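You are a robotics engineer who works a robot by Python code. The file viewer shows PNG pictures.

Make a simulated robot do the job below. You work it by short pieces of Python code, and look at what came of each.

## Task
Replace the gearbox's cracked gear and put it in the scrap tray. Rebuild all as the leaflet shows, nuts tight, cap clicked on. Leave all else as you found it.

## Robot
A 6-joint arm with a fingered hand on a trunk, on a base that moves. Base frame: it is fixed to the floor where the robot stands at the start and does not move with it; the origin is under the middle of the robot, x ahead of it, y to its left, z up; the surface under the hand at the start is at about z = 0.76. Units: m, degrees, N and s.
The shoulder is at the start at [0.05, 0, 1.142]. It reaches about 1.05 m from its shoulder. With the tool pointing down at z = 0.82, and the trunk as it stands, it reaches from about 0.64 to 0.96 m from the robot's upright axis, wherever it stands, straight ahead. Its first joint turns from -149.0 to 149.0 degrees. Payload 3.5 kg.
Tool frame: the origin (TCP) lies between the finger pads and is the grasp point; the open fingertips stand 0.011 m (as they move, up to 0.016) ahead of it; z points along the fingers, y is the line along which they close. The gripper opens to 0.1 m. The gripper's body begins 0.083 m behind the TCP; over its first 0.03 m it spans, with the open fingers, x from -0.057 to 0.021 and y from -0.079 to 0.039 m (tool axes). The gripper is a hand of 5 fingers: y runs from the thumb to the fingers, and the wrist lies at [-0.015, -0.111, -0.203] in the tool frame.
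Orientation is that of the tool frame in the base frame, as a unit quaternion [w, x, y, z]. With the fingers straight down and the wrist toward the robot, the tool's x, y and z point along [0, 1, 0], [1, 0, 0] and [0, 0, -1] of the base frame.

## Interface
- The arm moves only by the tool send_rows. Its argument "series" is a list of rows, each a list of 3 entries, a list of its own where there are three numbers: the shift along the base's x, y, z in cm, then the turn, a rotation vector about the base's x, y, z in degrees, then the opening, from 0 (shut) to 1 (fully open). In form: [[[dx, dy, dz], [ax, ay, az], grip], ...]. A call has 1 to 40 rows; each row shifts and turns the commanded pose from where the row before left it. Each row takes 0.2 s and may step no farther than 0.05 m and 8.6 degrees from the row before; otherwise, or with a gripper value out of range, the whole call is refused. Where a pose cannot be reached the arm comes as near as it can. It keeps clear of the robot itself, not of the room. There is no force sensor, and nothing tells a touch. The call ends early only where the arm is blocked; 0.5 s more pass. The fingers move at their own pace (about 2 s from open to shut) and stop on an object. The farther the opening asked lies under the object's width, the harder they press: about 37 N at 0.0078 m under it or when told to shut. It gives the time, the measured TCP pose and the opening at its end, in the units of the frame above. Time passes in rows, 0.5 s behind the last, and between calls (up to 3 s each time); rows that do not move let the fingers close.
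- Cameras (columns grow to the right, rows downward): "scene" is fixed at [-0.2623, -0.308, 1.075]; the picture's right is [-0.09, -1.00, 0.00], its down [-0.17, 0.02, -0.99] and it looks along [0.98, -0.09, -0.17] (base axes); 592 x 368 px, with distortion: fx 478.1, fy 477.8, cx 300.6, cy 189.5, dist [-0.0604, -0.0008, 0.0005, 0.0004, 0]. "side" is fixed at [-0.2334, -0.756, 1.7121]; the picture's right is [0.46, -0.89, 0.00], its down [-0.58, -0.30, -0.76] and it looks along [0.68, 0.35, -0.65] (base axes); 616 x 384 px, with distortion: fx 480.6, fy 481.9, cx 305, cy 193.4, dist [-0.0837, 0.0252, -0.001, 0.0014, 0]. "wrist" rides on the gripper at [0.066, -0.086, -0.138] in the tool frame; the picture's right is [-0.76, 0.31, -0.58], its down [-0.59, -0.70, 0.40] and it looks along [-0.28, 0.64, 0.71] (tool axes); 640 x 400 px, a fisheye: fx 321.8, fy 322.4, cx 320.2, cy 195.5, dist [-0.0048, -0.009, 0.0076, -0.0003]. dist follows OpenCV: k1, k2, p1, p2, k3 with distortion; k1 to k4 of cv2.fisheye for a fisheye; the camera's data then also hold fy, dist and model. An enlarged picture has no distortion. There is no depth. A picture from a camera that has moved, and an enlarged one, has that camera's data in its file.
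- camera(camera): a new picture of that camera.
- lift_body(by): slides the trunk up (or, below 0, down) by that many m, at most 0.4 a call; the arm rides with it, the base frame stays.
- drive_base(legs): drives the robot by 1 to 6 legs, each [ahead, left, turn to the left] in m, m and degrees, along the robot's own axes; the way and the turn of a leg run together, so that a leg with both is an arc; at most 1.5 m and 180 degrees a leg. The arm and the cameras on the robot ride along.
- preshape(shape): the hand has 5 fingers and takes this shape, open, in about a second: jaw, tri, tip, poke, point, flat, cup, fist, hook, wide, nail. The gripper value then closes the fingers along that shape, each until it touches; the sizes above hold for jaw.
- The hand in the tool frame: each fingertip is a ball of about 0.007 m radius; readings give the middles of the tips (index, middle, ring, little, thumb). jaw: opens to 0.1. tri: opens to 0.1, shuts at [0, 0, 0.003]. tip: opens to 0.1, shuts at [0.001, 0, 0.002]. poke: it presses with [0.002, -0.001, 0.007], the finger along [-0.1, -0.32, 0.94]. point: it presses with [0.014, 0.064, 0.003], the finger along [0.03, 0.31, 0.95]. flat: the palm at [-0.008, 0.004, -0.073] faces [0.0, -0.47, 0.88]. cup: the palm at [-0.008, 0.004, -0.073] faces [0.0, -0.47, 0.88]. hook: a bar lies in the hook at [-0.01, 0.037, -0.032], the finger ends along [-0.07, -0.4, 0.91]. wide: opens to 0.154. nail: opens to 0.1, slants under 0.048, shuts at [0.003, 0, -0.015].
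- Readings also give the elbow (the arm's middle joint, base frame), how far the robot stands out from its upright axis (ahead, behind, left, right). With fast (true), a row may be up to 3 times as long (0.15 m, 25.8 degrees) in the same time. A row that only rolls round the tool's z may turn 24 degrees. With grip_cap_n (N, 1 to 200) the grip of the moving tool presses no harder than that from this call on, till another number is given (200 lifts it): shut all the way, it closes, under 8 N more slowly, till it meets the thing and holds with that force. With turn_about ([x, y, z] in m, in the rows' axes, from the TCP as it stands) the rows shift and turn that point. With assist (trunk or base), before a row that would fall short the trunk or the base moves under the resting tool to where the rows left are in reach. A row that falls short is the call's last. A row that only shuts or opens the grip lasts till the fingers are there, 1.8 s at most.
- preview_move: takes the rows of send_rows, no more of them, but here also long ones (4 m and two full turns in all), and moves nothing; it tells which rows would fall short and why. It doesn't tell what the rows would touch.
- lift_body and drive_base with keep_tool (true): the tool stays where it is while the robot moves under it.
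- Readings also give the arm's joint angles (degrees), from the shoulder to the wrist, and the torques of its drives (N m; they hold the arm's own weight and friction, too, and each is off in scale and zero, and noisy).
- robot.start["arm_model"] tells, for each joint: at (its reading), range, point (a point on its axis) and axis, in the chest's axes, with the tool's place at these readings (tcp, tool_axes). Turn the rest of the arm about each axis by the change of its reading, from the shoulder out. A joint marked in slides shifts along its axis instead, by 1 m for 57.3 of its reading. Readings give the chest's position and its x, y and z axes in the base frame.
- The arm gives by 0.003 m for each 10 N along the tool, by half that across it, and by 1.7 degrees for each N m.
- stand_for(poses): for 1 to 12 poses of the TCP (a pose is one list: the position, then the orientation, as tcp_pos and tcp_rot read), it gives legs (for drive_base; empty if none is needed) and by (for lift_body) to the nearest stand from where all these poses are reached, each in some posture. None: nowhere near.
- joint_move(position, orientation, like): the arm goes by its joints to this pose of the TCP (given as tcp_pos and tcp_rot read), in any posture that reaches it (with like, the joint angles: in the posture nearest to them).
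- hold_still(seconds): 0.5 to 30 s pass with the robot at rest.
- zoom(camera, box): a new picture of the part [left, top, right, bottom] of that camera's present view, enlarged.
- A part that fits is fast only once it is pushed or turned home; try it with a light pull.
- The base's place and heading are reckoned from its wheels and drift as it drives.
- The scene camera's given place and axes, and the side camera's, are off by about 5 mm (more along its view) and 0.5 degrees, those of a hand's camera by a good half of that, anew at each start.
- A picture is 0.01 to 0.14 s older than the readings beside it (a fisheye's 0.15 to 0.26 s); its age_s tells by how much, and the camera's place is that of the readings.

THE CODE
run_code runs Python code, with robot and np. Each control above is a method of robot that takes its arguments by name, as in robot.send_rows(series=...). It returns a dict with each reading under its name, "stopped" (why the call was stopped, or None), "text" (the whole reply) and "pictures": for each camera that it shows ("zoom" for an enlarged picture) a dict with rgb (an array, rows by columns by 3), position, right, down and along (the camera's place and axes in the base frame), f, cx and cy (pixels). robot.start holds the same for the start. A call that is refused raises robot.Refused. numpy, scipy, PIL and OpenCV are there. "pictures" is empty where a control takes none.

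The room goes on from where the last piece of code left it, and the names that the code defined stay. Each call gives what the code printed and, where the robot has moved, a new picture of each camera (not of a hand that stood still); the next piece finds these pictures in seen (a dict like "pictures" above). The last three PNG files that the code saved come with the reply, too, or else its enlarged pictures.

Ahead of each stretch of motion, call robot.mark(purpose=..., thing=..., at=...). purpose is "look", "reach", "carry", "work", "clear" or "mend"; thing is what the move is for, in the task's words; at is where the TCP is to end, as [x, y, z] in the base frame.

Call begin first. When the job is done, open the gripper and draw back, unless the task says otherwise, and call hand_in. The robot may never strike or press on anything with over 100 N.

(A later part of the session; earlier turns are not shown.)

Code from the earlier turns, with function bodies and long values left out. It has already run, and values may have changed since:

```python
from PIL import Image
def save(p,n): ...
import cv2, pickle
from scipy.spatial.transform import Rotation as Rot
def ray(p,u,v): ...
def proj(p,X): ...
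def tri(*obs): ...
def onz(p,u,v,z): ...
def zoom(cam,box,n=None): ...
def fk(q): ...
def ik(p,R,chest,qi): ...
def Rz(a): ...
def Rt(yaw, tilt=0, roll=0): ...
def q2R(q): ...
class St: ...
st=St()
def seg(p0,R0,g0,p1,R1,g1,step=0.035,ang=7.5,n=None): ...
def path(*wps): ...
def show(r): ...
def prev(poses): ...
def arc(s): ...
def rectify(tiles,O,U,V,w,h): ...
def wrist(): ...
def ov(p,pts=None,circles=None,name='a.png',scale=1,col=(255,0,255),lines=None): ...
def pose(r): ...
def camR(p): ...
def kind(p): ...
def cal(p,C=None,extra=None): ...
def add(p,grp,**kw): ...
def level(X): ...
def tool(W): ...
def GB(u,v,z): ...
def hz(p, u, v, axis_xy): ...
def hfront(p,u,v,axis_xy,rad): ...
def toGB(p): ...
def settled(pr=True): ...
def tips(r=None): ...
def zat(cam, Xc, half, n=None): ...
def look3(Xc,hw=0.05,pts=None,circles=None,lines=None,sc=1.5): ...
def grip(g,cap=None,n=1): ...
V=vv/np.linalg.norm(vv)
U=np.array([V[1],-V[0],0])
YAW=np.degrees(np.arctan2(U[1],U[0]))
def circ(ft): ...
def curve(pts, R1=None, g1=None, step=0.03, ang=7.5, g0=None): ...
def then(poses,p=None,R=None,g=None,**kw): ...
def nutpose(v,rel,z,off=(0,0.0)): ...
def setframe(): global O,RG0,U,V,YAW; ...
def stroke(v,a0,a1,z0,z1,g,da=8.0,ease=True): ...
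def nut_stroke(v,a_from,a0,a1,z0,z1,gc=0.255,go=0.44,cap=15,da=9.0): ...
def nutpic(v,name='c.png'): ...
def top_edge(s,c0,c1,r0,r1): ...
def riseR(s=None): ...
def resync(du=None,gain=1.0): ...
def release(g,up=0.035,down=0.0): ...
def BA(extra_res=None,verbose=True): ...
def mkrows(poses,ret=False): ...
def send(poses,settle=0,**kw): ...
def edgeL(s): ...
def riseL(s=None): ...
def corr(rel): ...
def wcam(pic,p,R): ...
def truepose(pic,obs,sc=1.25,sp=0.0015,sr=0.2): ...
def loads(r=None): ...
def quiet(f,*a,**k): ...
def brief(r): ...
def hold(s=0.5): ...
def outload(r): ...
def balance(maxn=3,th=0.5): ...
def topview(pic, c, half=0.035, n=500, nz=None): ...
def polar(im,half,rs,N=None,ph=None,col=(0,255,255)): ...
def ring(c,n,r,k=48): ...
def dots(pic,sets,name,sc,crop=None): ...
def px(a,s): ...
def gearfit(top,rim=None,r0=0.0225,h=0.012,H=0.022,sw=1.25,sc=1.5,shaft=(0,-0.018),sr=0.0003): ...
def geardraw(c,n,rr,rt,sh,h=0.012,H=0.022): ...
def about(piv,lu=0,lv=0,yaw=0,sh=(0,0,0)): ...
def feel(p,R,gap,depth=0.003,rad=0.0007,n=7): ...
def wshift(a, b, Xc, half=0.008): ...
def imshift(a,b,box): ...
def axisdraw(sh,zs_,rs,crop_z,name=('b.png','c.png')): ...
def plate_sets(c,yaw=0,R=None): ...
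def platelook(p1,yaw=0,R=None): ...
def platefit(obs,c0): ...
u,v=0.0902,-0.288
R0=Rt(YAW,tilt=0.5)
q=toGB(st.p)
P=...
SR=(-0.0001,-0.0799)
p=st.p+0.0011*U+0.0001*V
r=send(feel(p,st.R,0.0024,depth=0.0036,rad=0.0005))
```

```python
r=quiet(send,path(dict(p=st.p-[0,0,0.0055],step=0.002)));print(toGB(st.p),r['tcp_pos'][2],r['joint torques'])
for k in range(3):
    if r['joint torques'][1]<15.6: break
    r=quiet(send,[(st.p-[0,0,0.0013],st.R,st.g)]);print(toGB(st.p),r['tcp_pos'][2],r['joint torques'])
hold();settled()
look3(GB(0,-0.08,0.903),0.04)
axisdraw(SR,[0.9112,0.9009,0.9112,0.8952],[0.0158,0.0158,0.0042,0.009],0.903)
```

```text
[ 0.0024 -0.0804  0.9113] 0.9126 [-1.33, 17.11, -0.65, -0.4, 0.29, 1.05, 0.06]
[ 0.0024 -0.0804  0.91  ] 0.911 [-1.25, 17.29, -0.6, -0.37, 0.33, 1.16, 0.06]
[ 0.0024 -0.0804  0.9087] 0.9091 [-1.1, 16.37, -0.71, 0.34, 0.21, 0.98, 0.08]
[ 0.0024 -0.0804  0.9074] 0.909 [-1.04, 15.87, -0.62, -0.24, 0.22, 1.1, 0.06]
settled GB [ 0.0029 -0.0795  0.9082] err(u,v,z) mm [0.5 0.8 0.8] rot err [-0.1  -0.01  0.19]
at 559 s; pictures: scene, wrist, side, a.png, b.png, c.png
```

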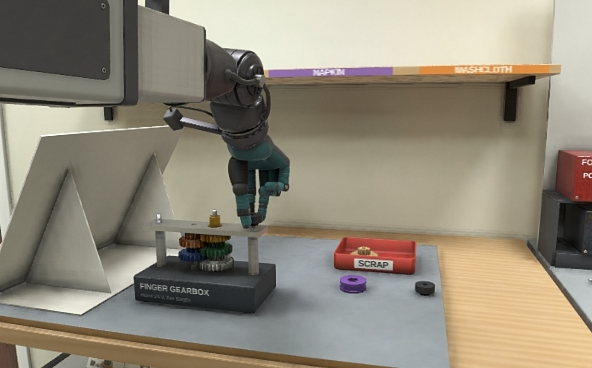

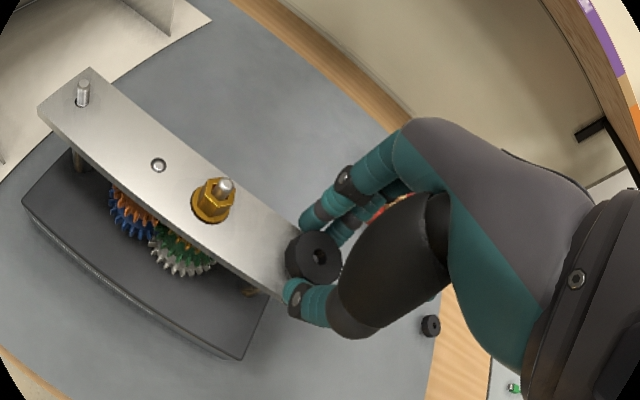

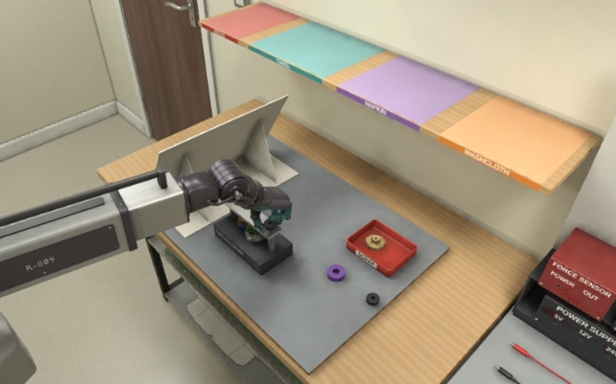

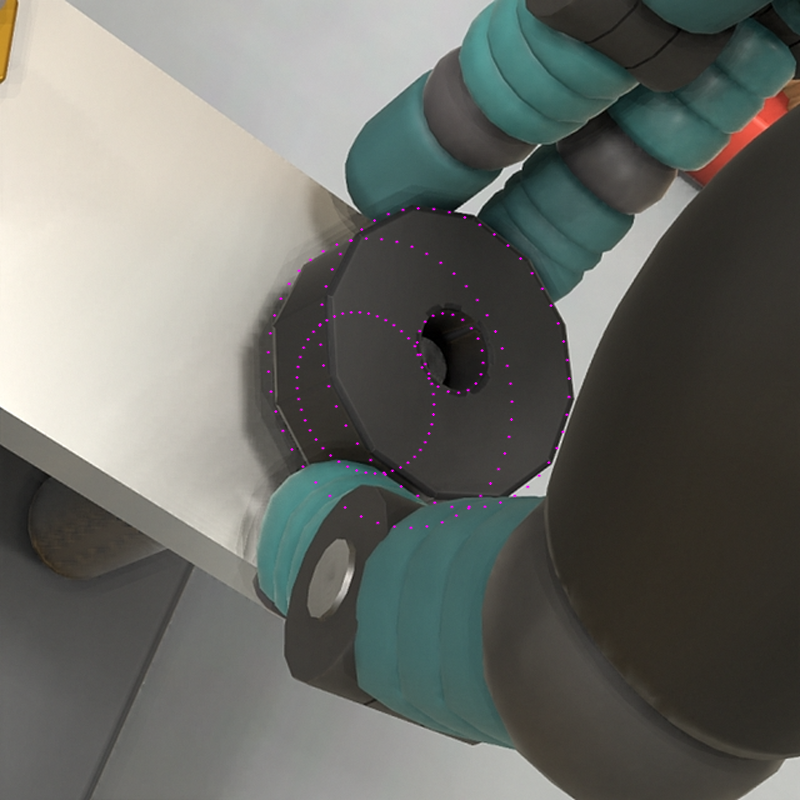

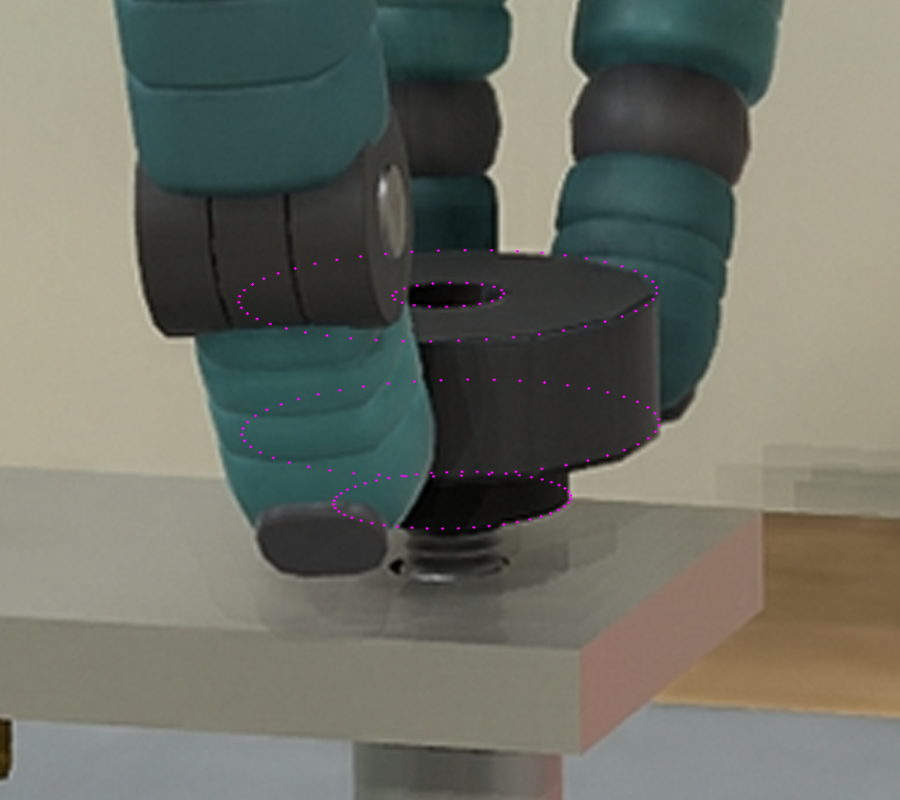

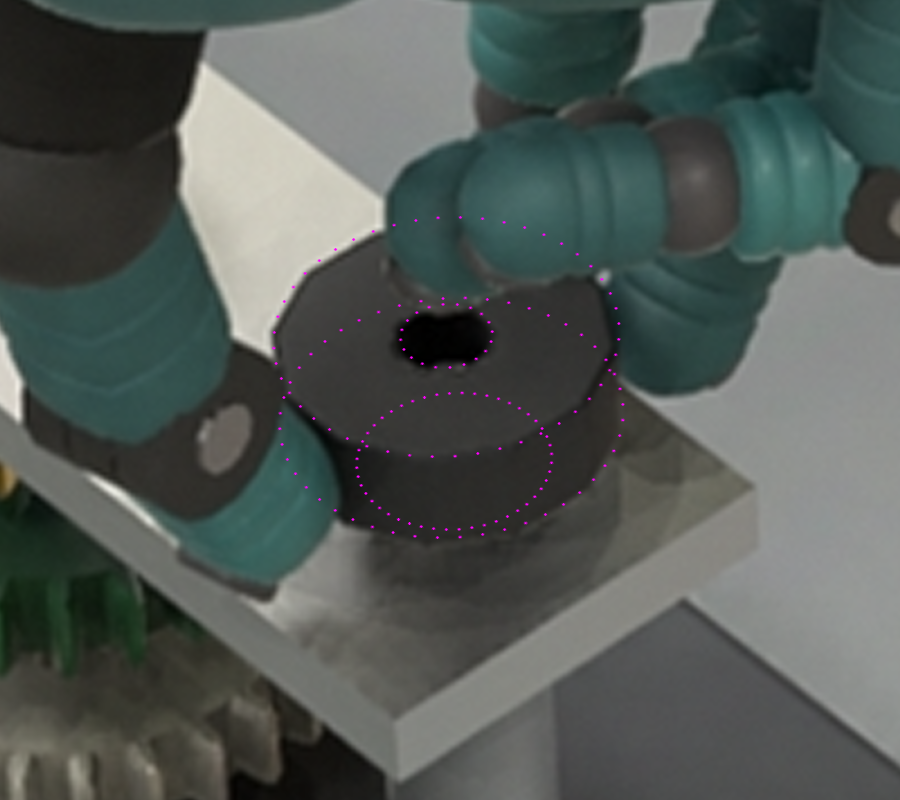

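```python
def corr(rel):
    a=np.radians(rel);return np.array([0.0004+0.0012*np.cos(a),-0.0004+0.0012*np.sin(a)])
def turn(v,a0,a1,z0,z1,g,da=9.0,p0=None,cap=None):
    P=stroke(v,a0,a1,z0,z1,g,da)
    if p0 is not None:   # blend out of the present pose
        c=corr(a0);d=p0-GB(c[0],v+c[1],z0);Q=Rot.from_matrix(st.R@Rt(YAW+a0).T).as_rotvec()
        P=[(p+d*max(0,1-(k+1)/6),Rot.from_rotvec(Q*max(0,1-(k+1)/6)).as_matrix()@R,g_) for k,(p,R,g_) in enumerate(P)]
    r=quiet(send,P,**({} if cap is None else dict(grip_cap_n=cap)))
    print('turned to',a1,'t',r['t'],'err',((toGB(np.array(r['tcp_pos']))-toGB(st.p))*1000).round(1),'w',r['width'],'tq',r['joint torques'],r['stopped']);return r
def wind(v,a0,a1,z1,go=0.44):
    P=[(st.p,st.R,go)]+stroke(v,a0,a1,st.p[2],z1,go,da=20)
    r=quiet(send,P);print('wound to',a1,'t',r['t'],'err',((toGB(np.array(r['tcp_pos']))-toGB(st.p))*1000).round(1),'tq',r['joint torques']);return r
vR=-0.0799
robot.mark(purpose='work',thing='nut',at=list(GB(0,vR,0.9035)))
r=turn(vR,0,-128,0.9074,0.9074,0.255,p0=st.p.copy())
r=wind(vR,-128,120,0.9082)
s=nutpic(vR);print('rise',riseR(s))
```

```text
turned to -128 t 563.4 err [-0.9 -0.1  0.3] w 0.0247 tq [-0.7, 19.86, -0.63, -1.95, -0.58, -0.41, 0.01] None
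wound to 120 t 568.0 err [ 0.9  1.5 -2.3] tq [-1.02, 20.47, -0.57, -1.21, 0.47, -0.41, 0.1]
rise 4.656809275903789
at 568 s; pictures: scene, wrist, side, c.png
```

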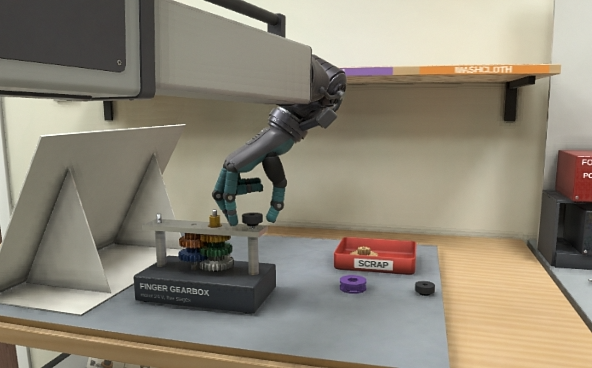

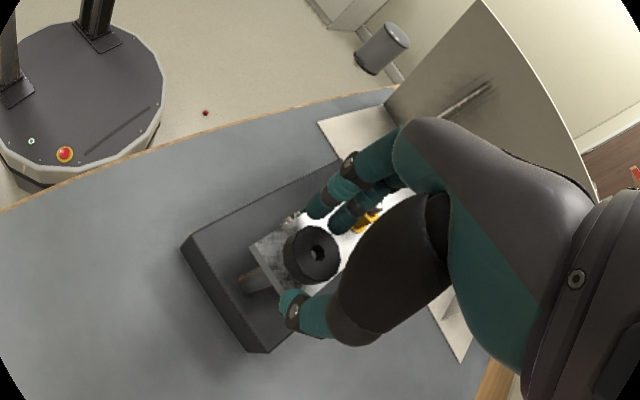

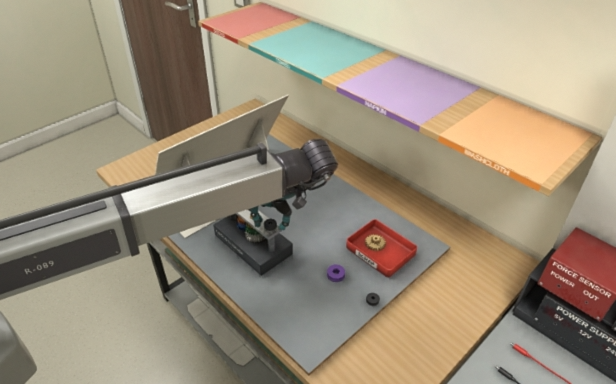

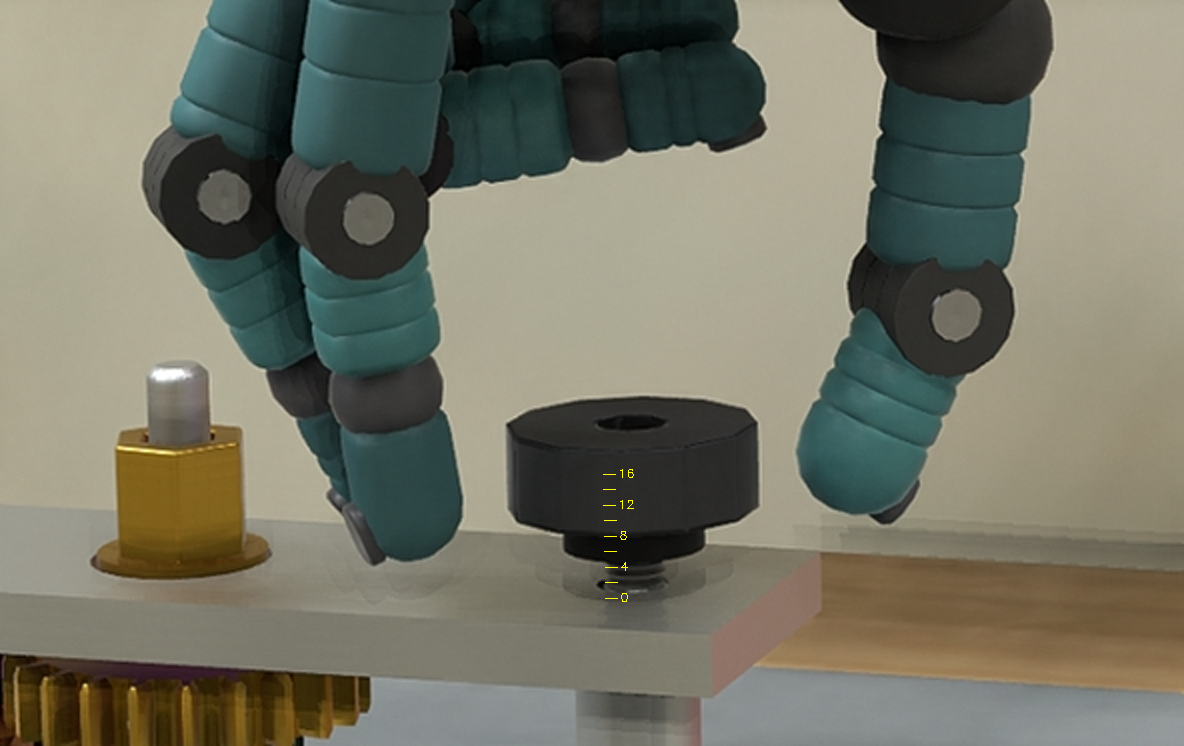

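```python
rise=riseR(s)
def cycleR(rise,gc=0.255,cap=15):
    z0=0.9038+rise/1000+0.0012;z1=0.9038+max(0,rise-0.83)/1000-0.0004
    c=corr(120);p=GB(c[0],vR+c[1],z0)
    P=([(p,st.R,st.g)] if abs(p[2]-st.p[2])>0.0006 else [])+[(p,st.R,gc)]
    quiet(send,P,grip_cap_n=cap)
    turn(vR,120,-128,z0,z1,gc)
    wind(vR,-128,120,0.9038+max(0,rise-0.83)/1000+0.0012)
    s=nutpic(vR);rr=riseR(s);print('rise',round(rr,2));return rr
for k in range(3):
    r2=cycleR(rise)
    ok=rise-r2>0.5;rise=r2
    if not ok: break
```

```text
turned to -128 t 576.2 err [ 0.9  0.7 -0.2] w 0.0266 tq [-0.1, 19.08, -0.71, -1.23, -0.79, -0.07, 0.15] None
wound to 120 t 580.9 err [ 1.4  1.2 -0.6] tq [-0.96, 20.49, -0.66, -1.93, 0.48, -0.42, 0.08]
rise 3.96
turned to -128 t 588.8 err [-0.4  2.9 -0.1] w 0.0251 tq [0.5, 19.39, -0.61, -0.65, -1.09, -0.1, 0.15] None
wound to 120 t 593.4 err [-0.2 -0.4 -0.8] tq [-1.09, 20.52, -0.6, -0.77, 0.47, -0.42, 0.1]
rise 3.18
turned to -128 t 601.4 err [-0.3  1.6  0.6] w 0.0263 tq [0.4, 19.45, -0.78, -1.19, -0.94, -0.29, 0.08] None
wound to 120 t 606.0 err [-0.4  1.6  1.3] tq [-1.12, 20.37, -0.68, -1.12, 0.46, -0.43, 0.09]
rise 2.44
at 606 s; pictures: scene, wrist, side, c.png
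```

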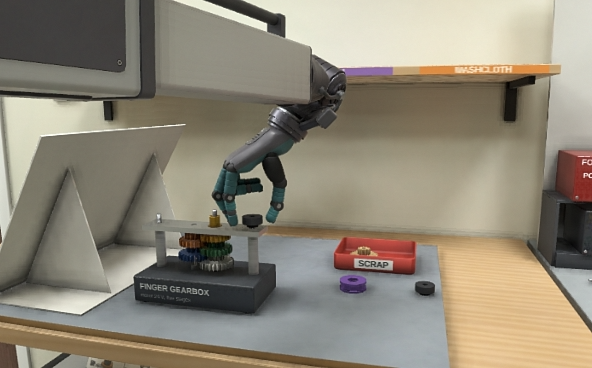

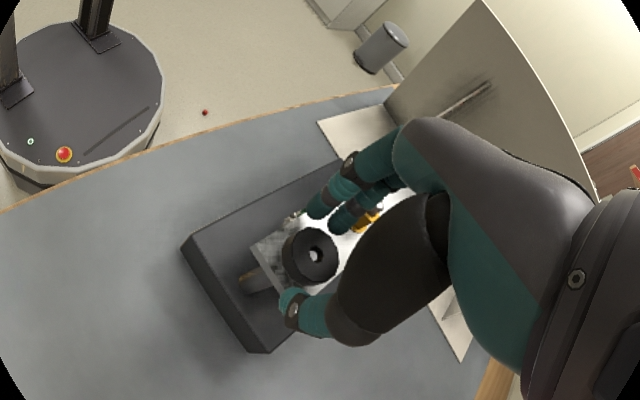

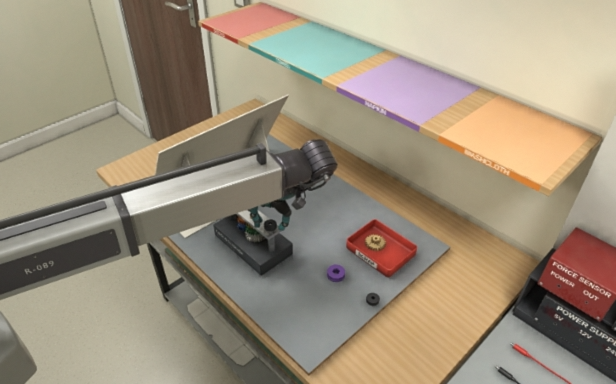

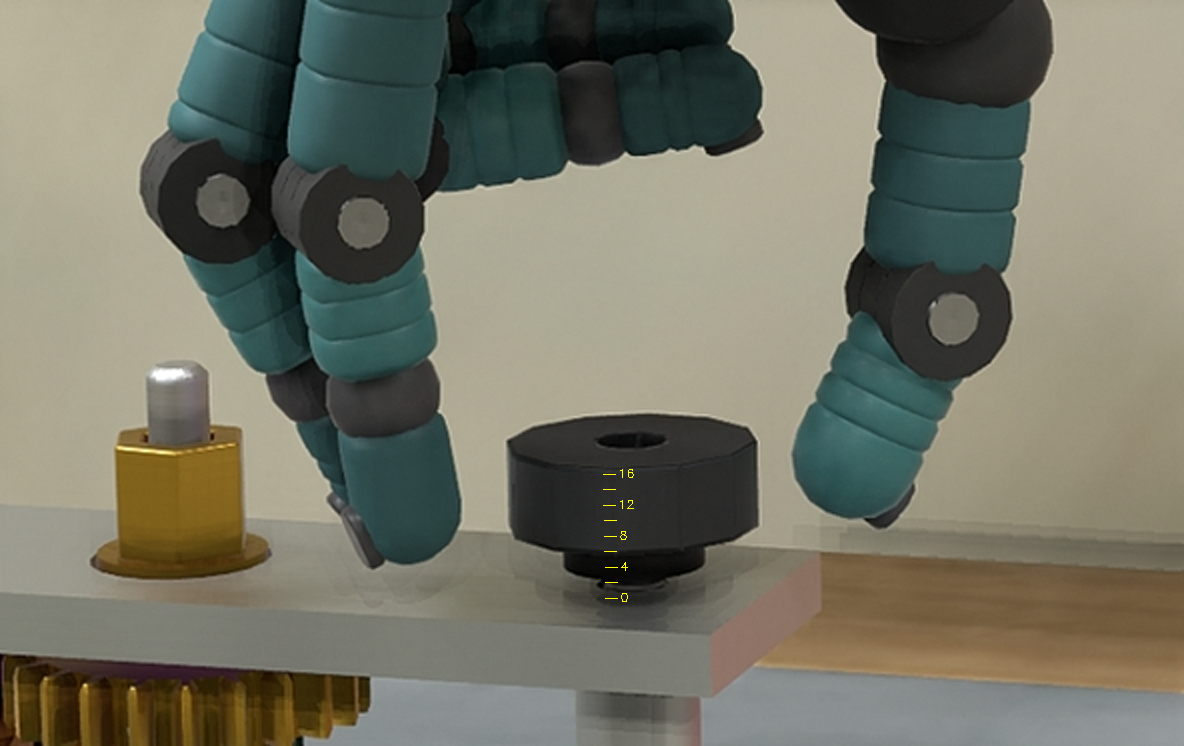

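```python
def cycleR(rise,gc=0.255,cap=15,a1=-128):
    z0=0.9038+rise/1000+0.0004;z1=0.9038+max(0,rise-0.8)/1000-0.0005
    c=corr(120);p=GB(c[0],vR+c[1],z0)
    quiet(send,([(p,st.R,st.g)] if abs(p[2]-st.p[2])>0.0006 else [])+[(p,st.R,gc)],grip_cap_n=cap)
    turn(vR,120,a1,z0,z1,gc)
    wind(vR,a1,120,0.9038+max(0,rise-0.8)/1000+0.0004)
    s=nutpic(vR);rr=riseR(s);print('rise',round(rr,2));return rr
for k in range(3):
    r2=cycleR(rise)
    ok=rise-r2>0.5;rise=r2
    if not ok: break
```

```text
turned to -128 t 614.4 err [-0.   1.7 -0.2] w 0.0266 tq [0.38, 19.47, -0.51, -2.23, -0.91, -0.49, 0.06] None
wound to 120 t 619.0 err [ 0.3  0.6 -1.2] tq [-1.1, 20.72, -0.61, -1.1, 0.46, -0.43, 0.07]
rise 1.64
turned to -128 t 627.0 err [-0.5  1.2  0.5] w 0.0251 tq [-0.23, 20.22, -0.73, -1.41, -0.51, -0.43, 0.05] None
wound to 120 t 631.6 err [-0.2  1.4 -0.5] tq [-1.15, 20.54, -0.62, -1.02, 0.47, -0.38, 0.11]
rise 0.83
turned to -128 t 639.4 err [ 0.6  1.4 -0.6] w 0.0271 tq [-0.62, 19.3, -0.72, -1.48, -0.35, -0.27, 0.02] None
wound to 120 t 644.0 err [ 0.1  0.6 -1.1] tq [-1.03, 20.33, -0.76, -1.31, 0.44, -0.41, 0.08]
rise 0.12
at 644 s; pictures: scene, wrist, side, c.png
```

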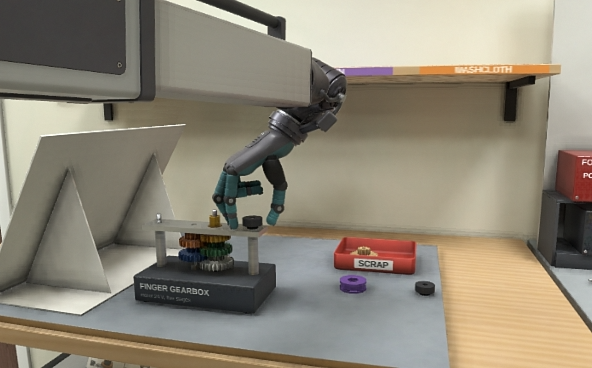

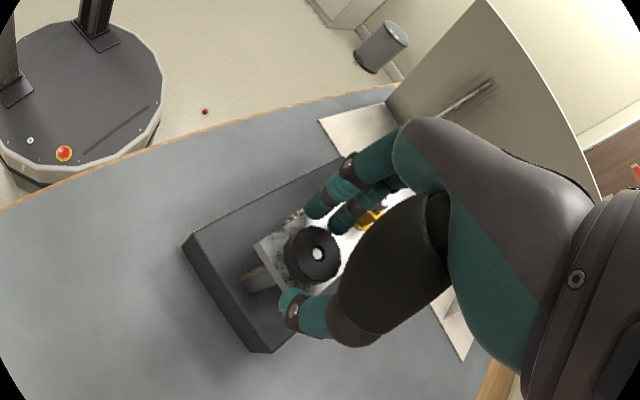

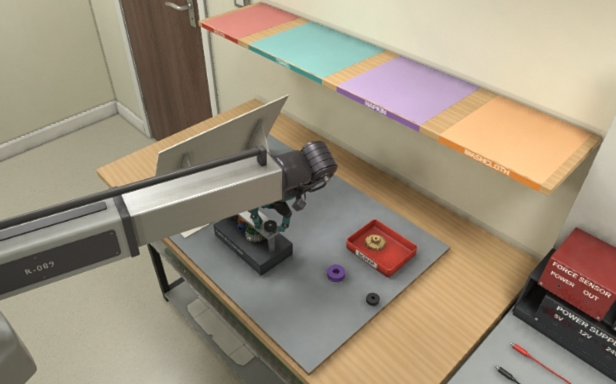

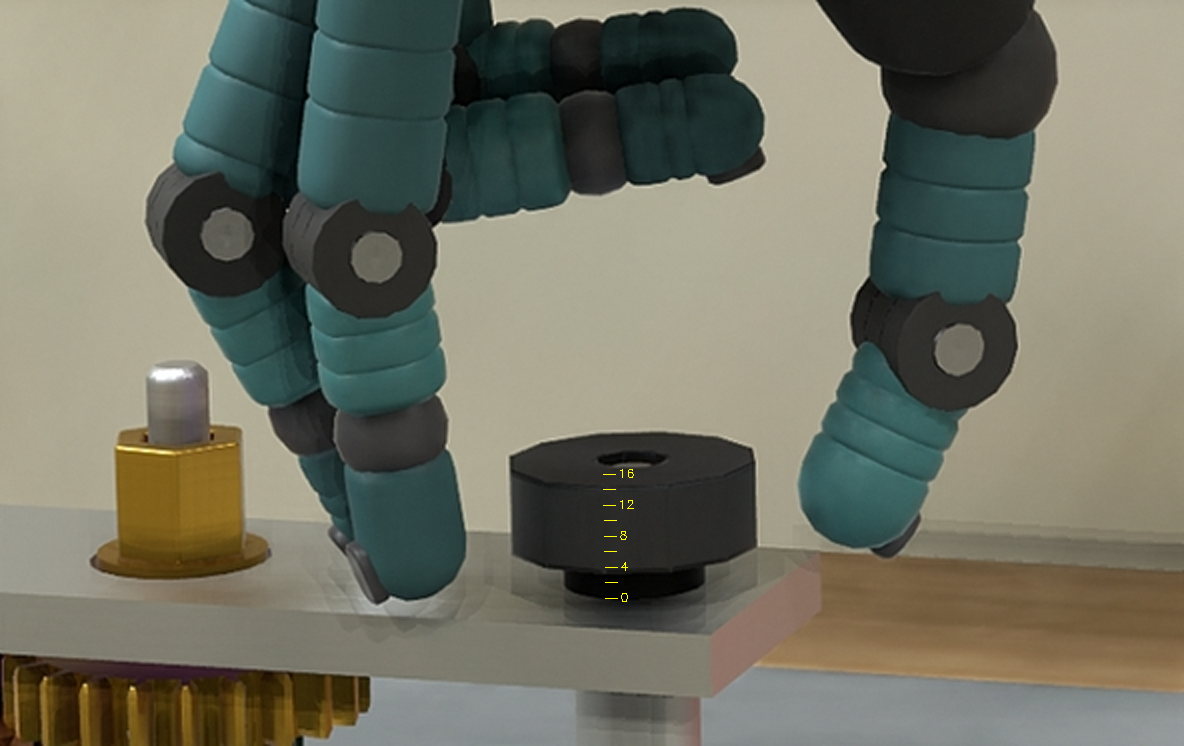

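```python
def nutview(v,z=0.9062,lab=''):
    hold();zw=zat('wrist',GB(0,v,z),0.03)
    im=topview(zw,GB(0,v,z),0.021,330);im=np.clip((im/255.)**0.55*255,0,255).astype(np.uint8)
    im=polar(im,0.021,[0.0195],12,0);cv2.putText(im,lab,(5,18),0,0.6,(255,255,0),2);return im
ims=[nutview(vR,lab='open 120')]
c=corr(120);z0=0.9042
quiet(send,[(GB(c[0],vR+c[1],z0),st.R,0.21)],grip_cap_n=20);brief(st.r)
a=120
for a1 in [100,80,60]:
    turn(vR,a,a1,z0,z0,0.21,da=7);a=a1;ims.append(nutview(vR,lab=str(a1)));brief(st.r)
Image.fromarray(np.hstack(ims)).save('a.png')
```

```text
t 645.8 w 0.0261 y [ 18.6  18.1 -17.9 -17.  -21.8] x [  7.9 -10.   -0.1] z [  4.1   2.8 -46.4   1.6] c [-0.5 -0.7] R 21.1   push on hand: out 1.0 N, left -2.1 N, J2 21.9
turned to 100 t 647.3 err [-0.   0.3 -1.3] w 0.0235 tq [-2.31, 20.68, -0.71, -0.7, 1.13, 0.1, 0.01] None
t 647.8 w 0.0251 y [ 16.8  18.5 -20.5 -17.2 -21.5] x [10.  -8.7 -0.7] z [  4.4   2.6 -54.2   2.4] c [-1.  -0.8] R 20.7   push on hand: out -0.8 N, left -2.2 N, J2 20.8
turned to 80 t 649.3 err [-0.3 -0.2 -1.6] w 0.0243 tq [-2.9, 22.39, -0.81, -0.06, 1.61, 0.2, 0.06] None
t 649.8 w 0.0245 y [ 17.4  17.1 -20.5 -17.2 -21.1] x [ 9.1 -9.5 -0.2] z [  3.1   3.1 -54.2   2.9] c [ 0.1 -0.8] R 20.3   push on hand: out -1.1 N, left -2.0 N, J2 22.0
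turned to 60 t 651.1 err [-0.9  0.1 -1.6] w 0.0244 tq [-2.35, 21.19, -0.57, 1.1, 1.51, 0.6, 0.1] None
t 651.6 w 0.0234 y [ 17.   16.6 -20.5 -17.2 -20.9] x [ 9.2 -8.   0. ] z [  4.    2.4 -54.2   2.7] c [ 1.  -1.1] R 19.8   push on hand: out -0.6 N, left -2.3 N, J2 20.7
at 652 s; pictures: scene, wrist, side, a.png
```

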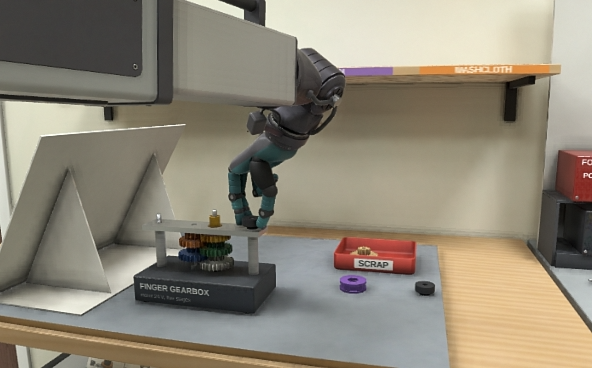

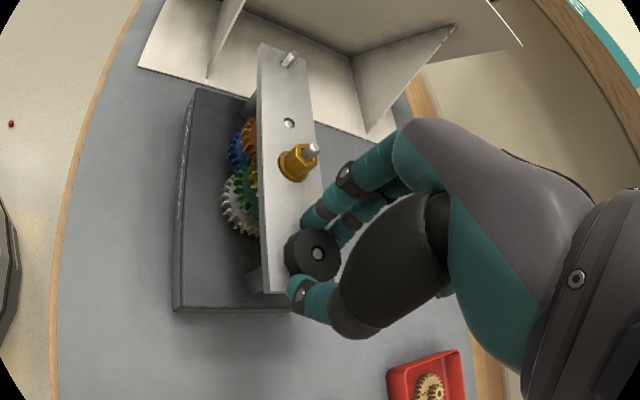

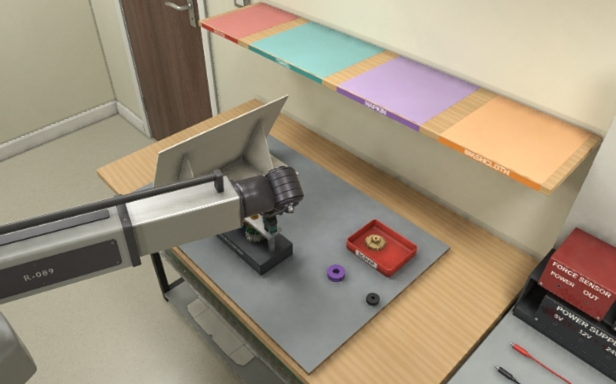

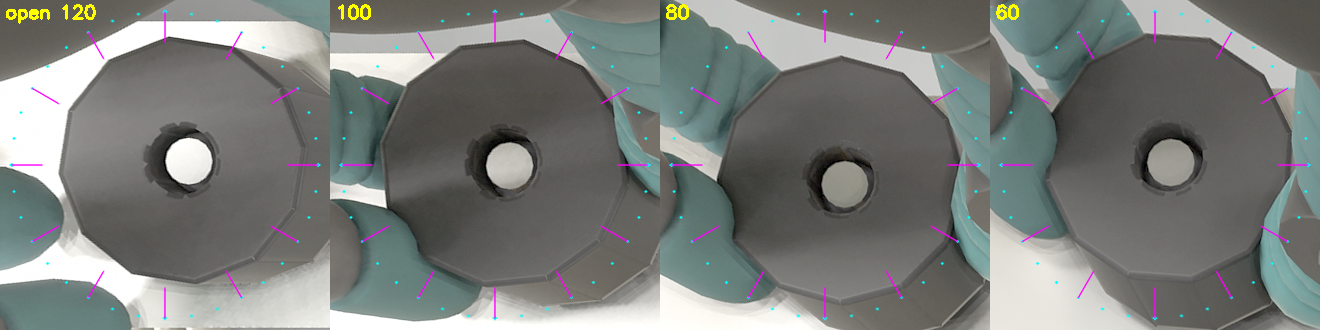

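```python
ims=ims[-1:]
for a1 in [40,20,0]:
    turn(vR,a,a1,z0,z0,0.21,da=7);a=a1;ims.append(nutview(vR,lab=str(a1)));brief(st.r)
Image.fromarray(np.hstack(ims)).save('a.png')
look3(GB(0,-0.08,0.90),0.04)
axisdraw(SR,[0.9062,0.8959,0.9062,0.8902],[0.0158,0.0158,0.0042,0.009],0.90)
Image.fromarray(np.hstack(ims)).save('a.png')
```

```text
turned to 40 t 653.0 err [-0.6  0.6 -1.5] w 0.0225 tq [-1.17, 19.01, -0.84, -0.18, 0.86, 0.78, 0.05] None
t 653.5 w 0.0229 y [ 17.   16.6 -20.5 -17.2 -22. ] x [ 9.2 -8.   0.1] z [  4.    2.4 -54.2   3. ] c [ 1.  -1.7] R 20.4   push on hand: out -1.6 N, left -0.1 N, J2 19.2
turned to 20 t 655.0 err [-0.9  1.1 -1.2] w 0.0225 tq [-1.99, 17.53, -0.73, -1.54, 0.91, 0.9, 0.19] None
t 655.5 w 0.023 y [ 16.6  17.5 -20.5 -17.2 -22.7] x [ 8.2 -8.7 -1.2] z [  4.2   3.2 -54.2   3.3] c [-1.3 -1.9] R 20.8   push on hand: out -0.4 N, left -2.1 N, J2 18.1
turned to 0 t 657.0 err [-0.1  1.4 -0.2] w 0.0252 tq [0.44, 17.64, -0.68, -1.04, 0.03, 1.3, 0.09] None
t 657.5 w 0.0227 y [ 15.7  17.5 -18.9 -16.4 -20.8] x [ 9.4 -7.9 -1. ] z [  4.4   4.5 -53.8   2.8] c [-1.1 -1. ] R 19.8   push on hand: out -1.4 N, left -0.4 N, J2 18.2
at 657 s; pictures: scene, wrist, side, b.png, c.png, a.png
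```

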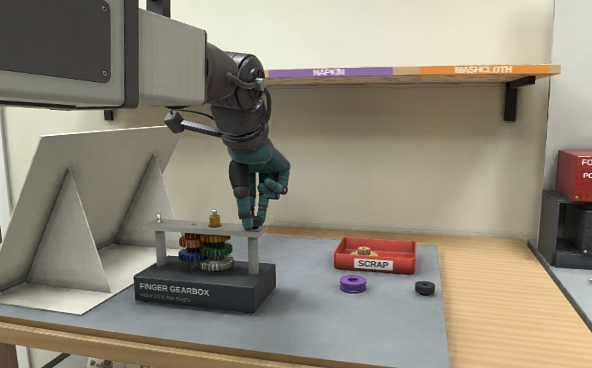

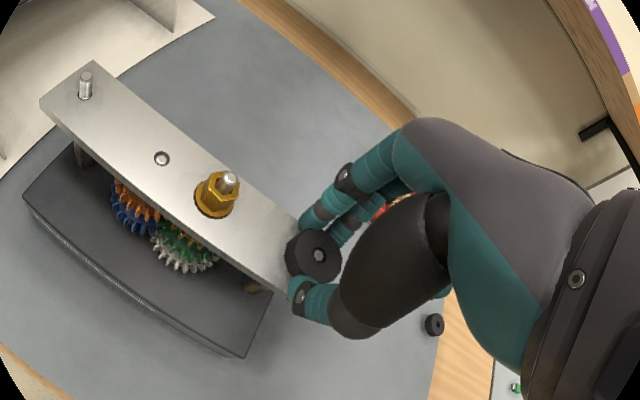

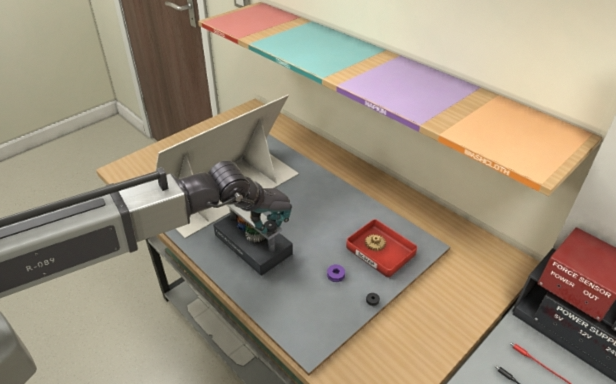

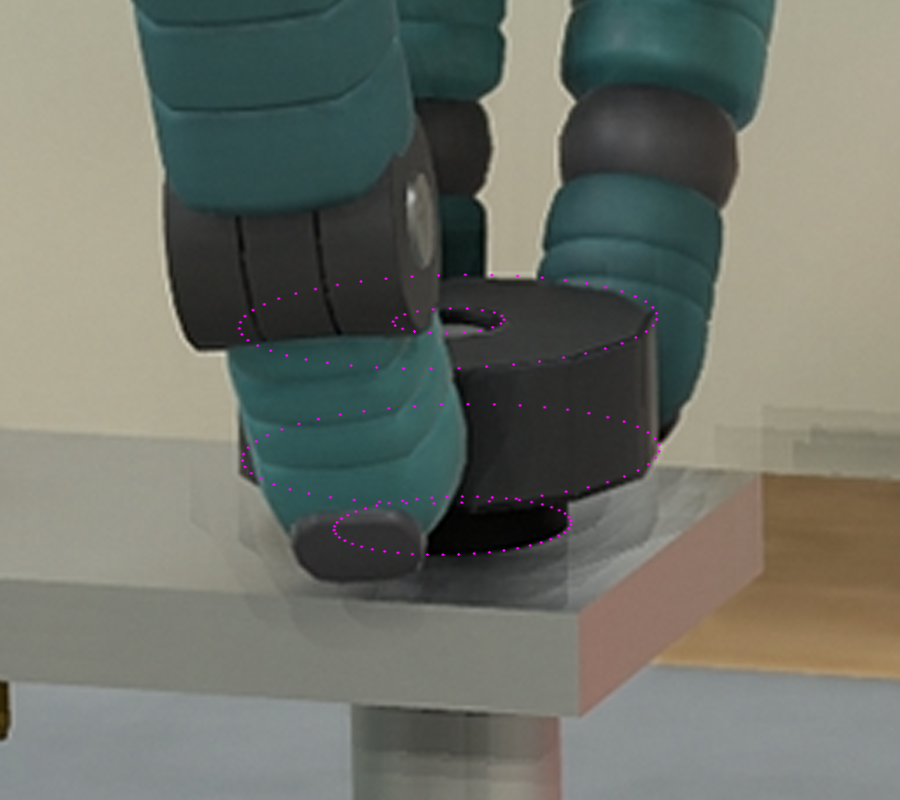

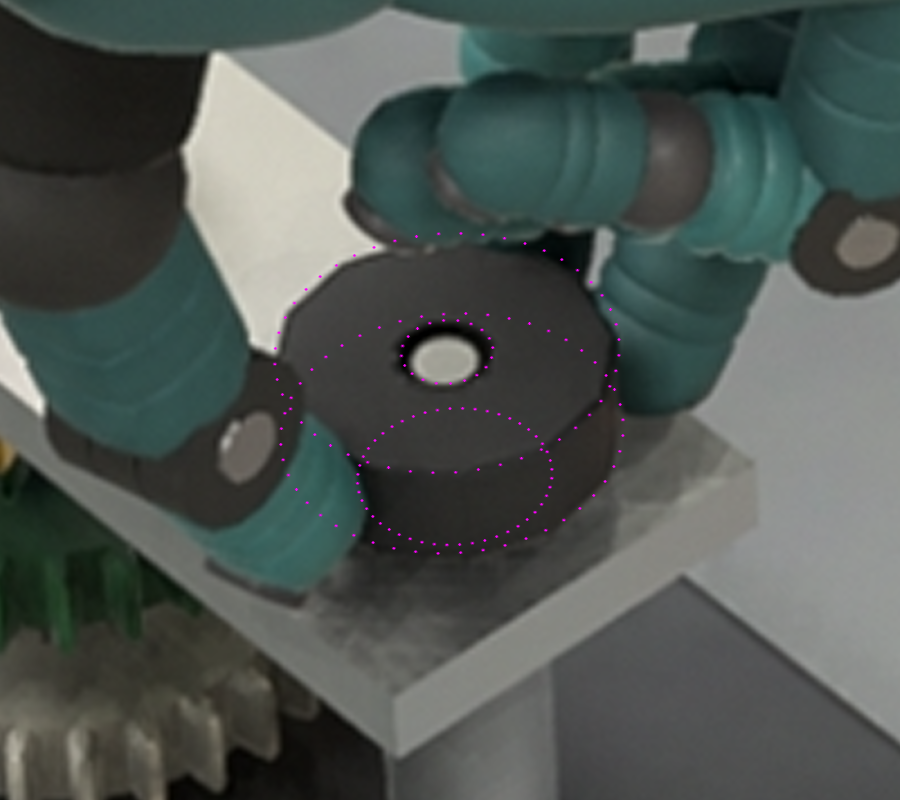

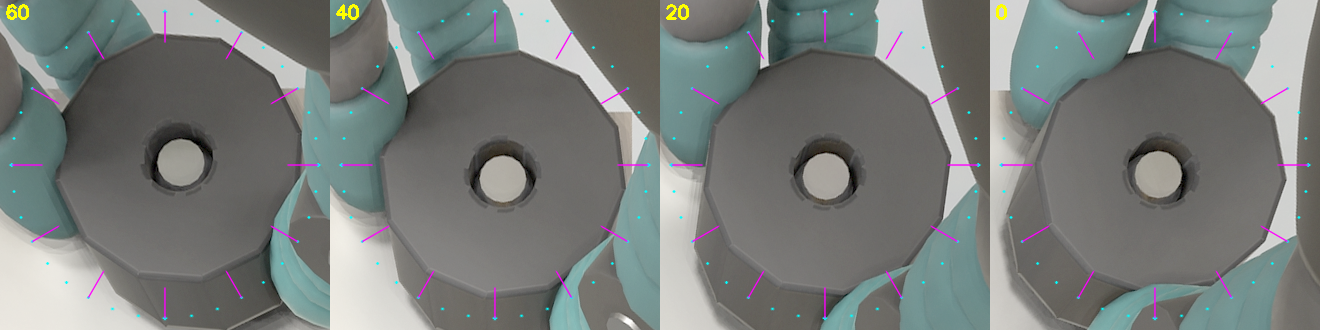

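```python
ims=ims[-1:]
for a1 in [-20,-40]:
    turn(vR,a,a1,z0,z0-0.0002,0.21,da=7);a=a1;ims.append(nutview(vR,lab=str(a1)));brief(st.r)
Image.fromarray(np.hstack(ims)).save('a.png')
p1=GB(0,0,0.8901);zs=zat('scene',p1-[0,0,0.01],0.11);dots(zs,plate_sets(p1),'b.png',1.75)
```

```text
turned to -20 t 659.0 err [-0.8  1.1 -0.2] w 0.0227 tq [1.13, 17.18, -0.66, -0.17, -0.75, 1.29, 0.17] None
t 659.5 w 0.0239 y [ 17.2  17.7 -19.3 -16.6 -22.2] x [ 9.  -8.4 -1. ] z [  3.9   3.2 -55.6   3.2] c [-0.2 -1.4] R 20.8   push on hand: out -1.8 N, left 2.1 N, J2 18.0
turned to -40 t 661.0 err [-0.1  1.3 -0.1] w 0.0239 tq [0.14, 17.76, -0.59, -0.26, -0.69, 0.96, 0.24] None
t 661.5 w 0.0227 y [ 17.2  18.4 -19.3 -16.6 -21.8] x [ 9.  -9.3 -1.7] z [  3.9   3.7 -55.6   3.1] c [-1.4 -0.9] R 20.9   push on hand: out -1.3 N, left 0.7 N, J2 18.1
at 662 s; pictures: scene, wrist, side, a.png, b.png
```

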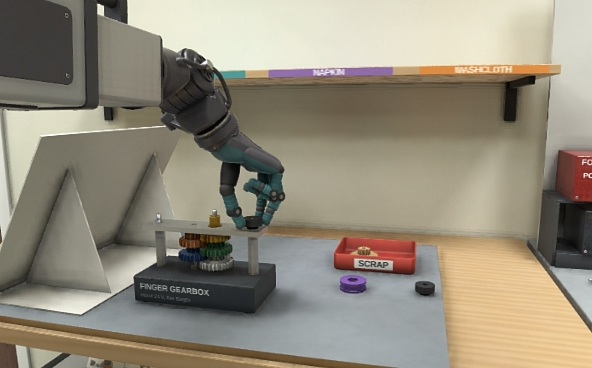

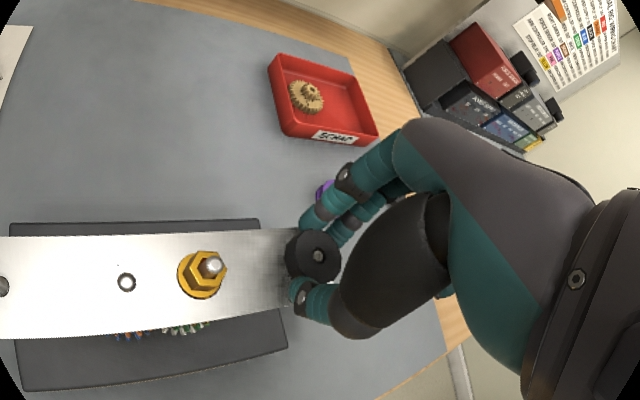

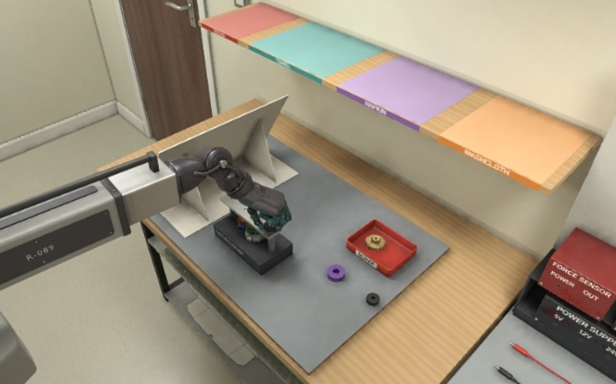

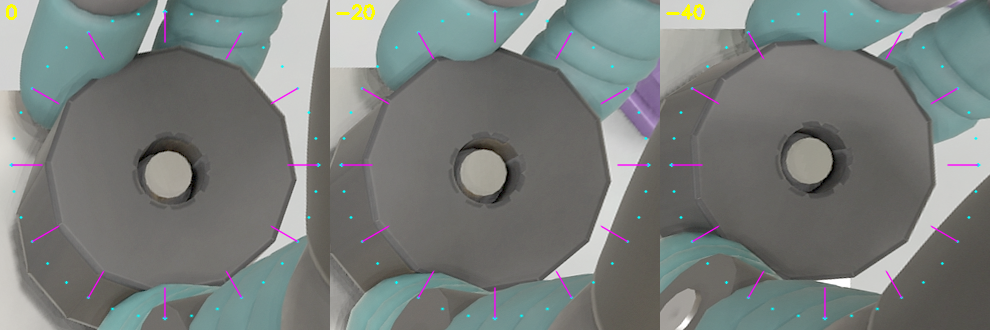

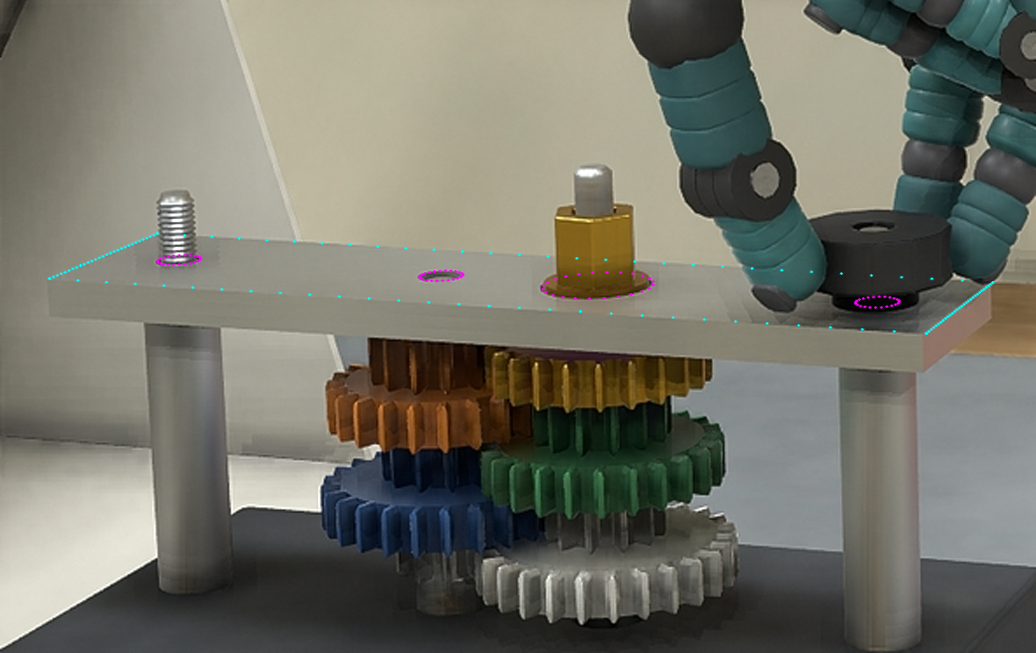

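```python
ims=ims[-1:]
quiet(send,[(st.p,st.R,0.17)],grip_cap_n=28);brief(st.r)
for a1 in [-65]:
    turn(vR,a,a1,z0-0.0002,z0-0.0004,0.17,da=6);a=a1;ims.append(nutview(vR,lab=str(a1)));brief(st.r)
Image.fromarray(np.hstack(ims)).save('a.png')
p1=GB(0,0,0.8901);zs=zat('scene',p1-[0,0,0.01],0.11);dots(zs,plate_sets(p1),'b.png',1.75)
s=nutpic(vR);print(riseR(s))
```

```text
t 662.2 w 0.0191 y [ 15.8  16.6 -19.3 -16.6 -21.8] x [ 9.8 -9.2 -1.7] z [  4.    4.2 -55.6   3.1] c [-0.5 -1.6] R 20.2   push on hand: out -1.7 N, left -0.1 N, J2 18.0
turned to -65 t 664.1 err [ 3.3  2.1 -0.5] w 0.0199 tq [2.02, 15.39, -0.64, -7.62, -1.31, -1.34, 0.0] None
t 664.6 w 0.0199 y [ 15.5  19.1 -19.3 -16.9 -21.2] x [ 9.4 -9.2 -1.6] z [  4.6   4.2 -55.6   2.5] c [-3.4 -0.7] R 20.6   push on hand: out 6.5 N, left 4.3 N, J2 15.8
-0.1736020684583244
at 665 s; pictures: scene, wrist, side, a.png, b.png, c.png
```

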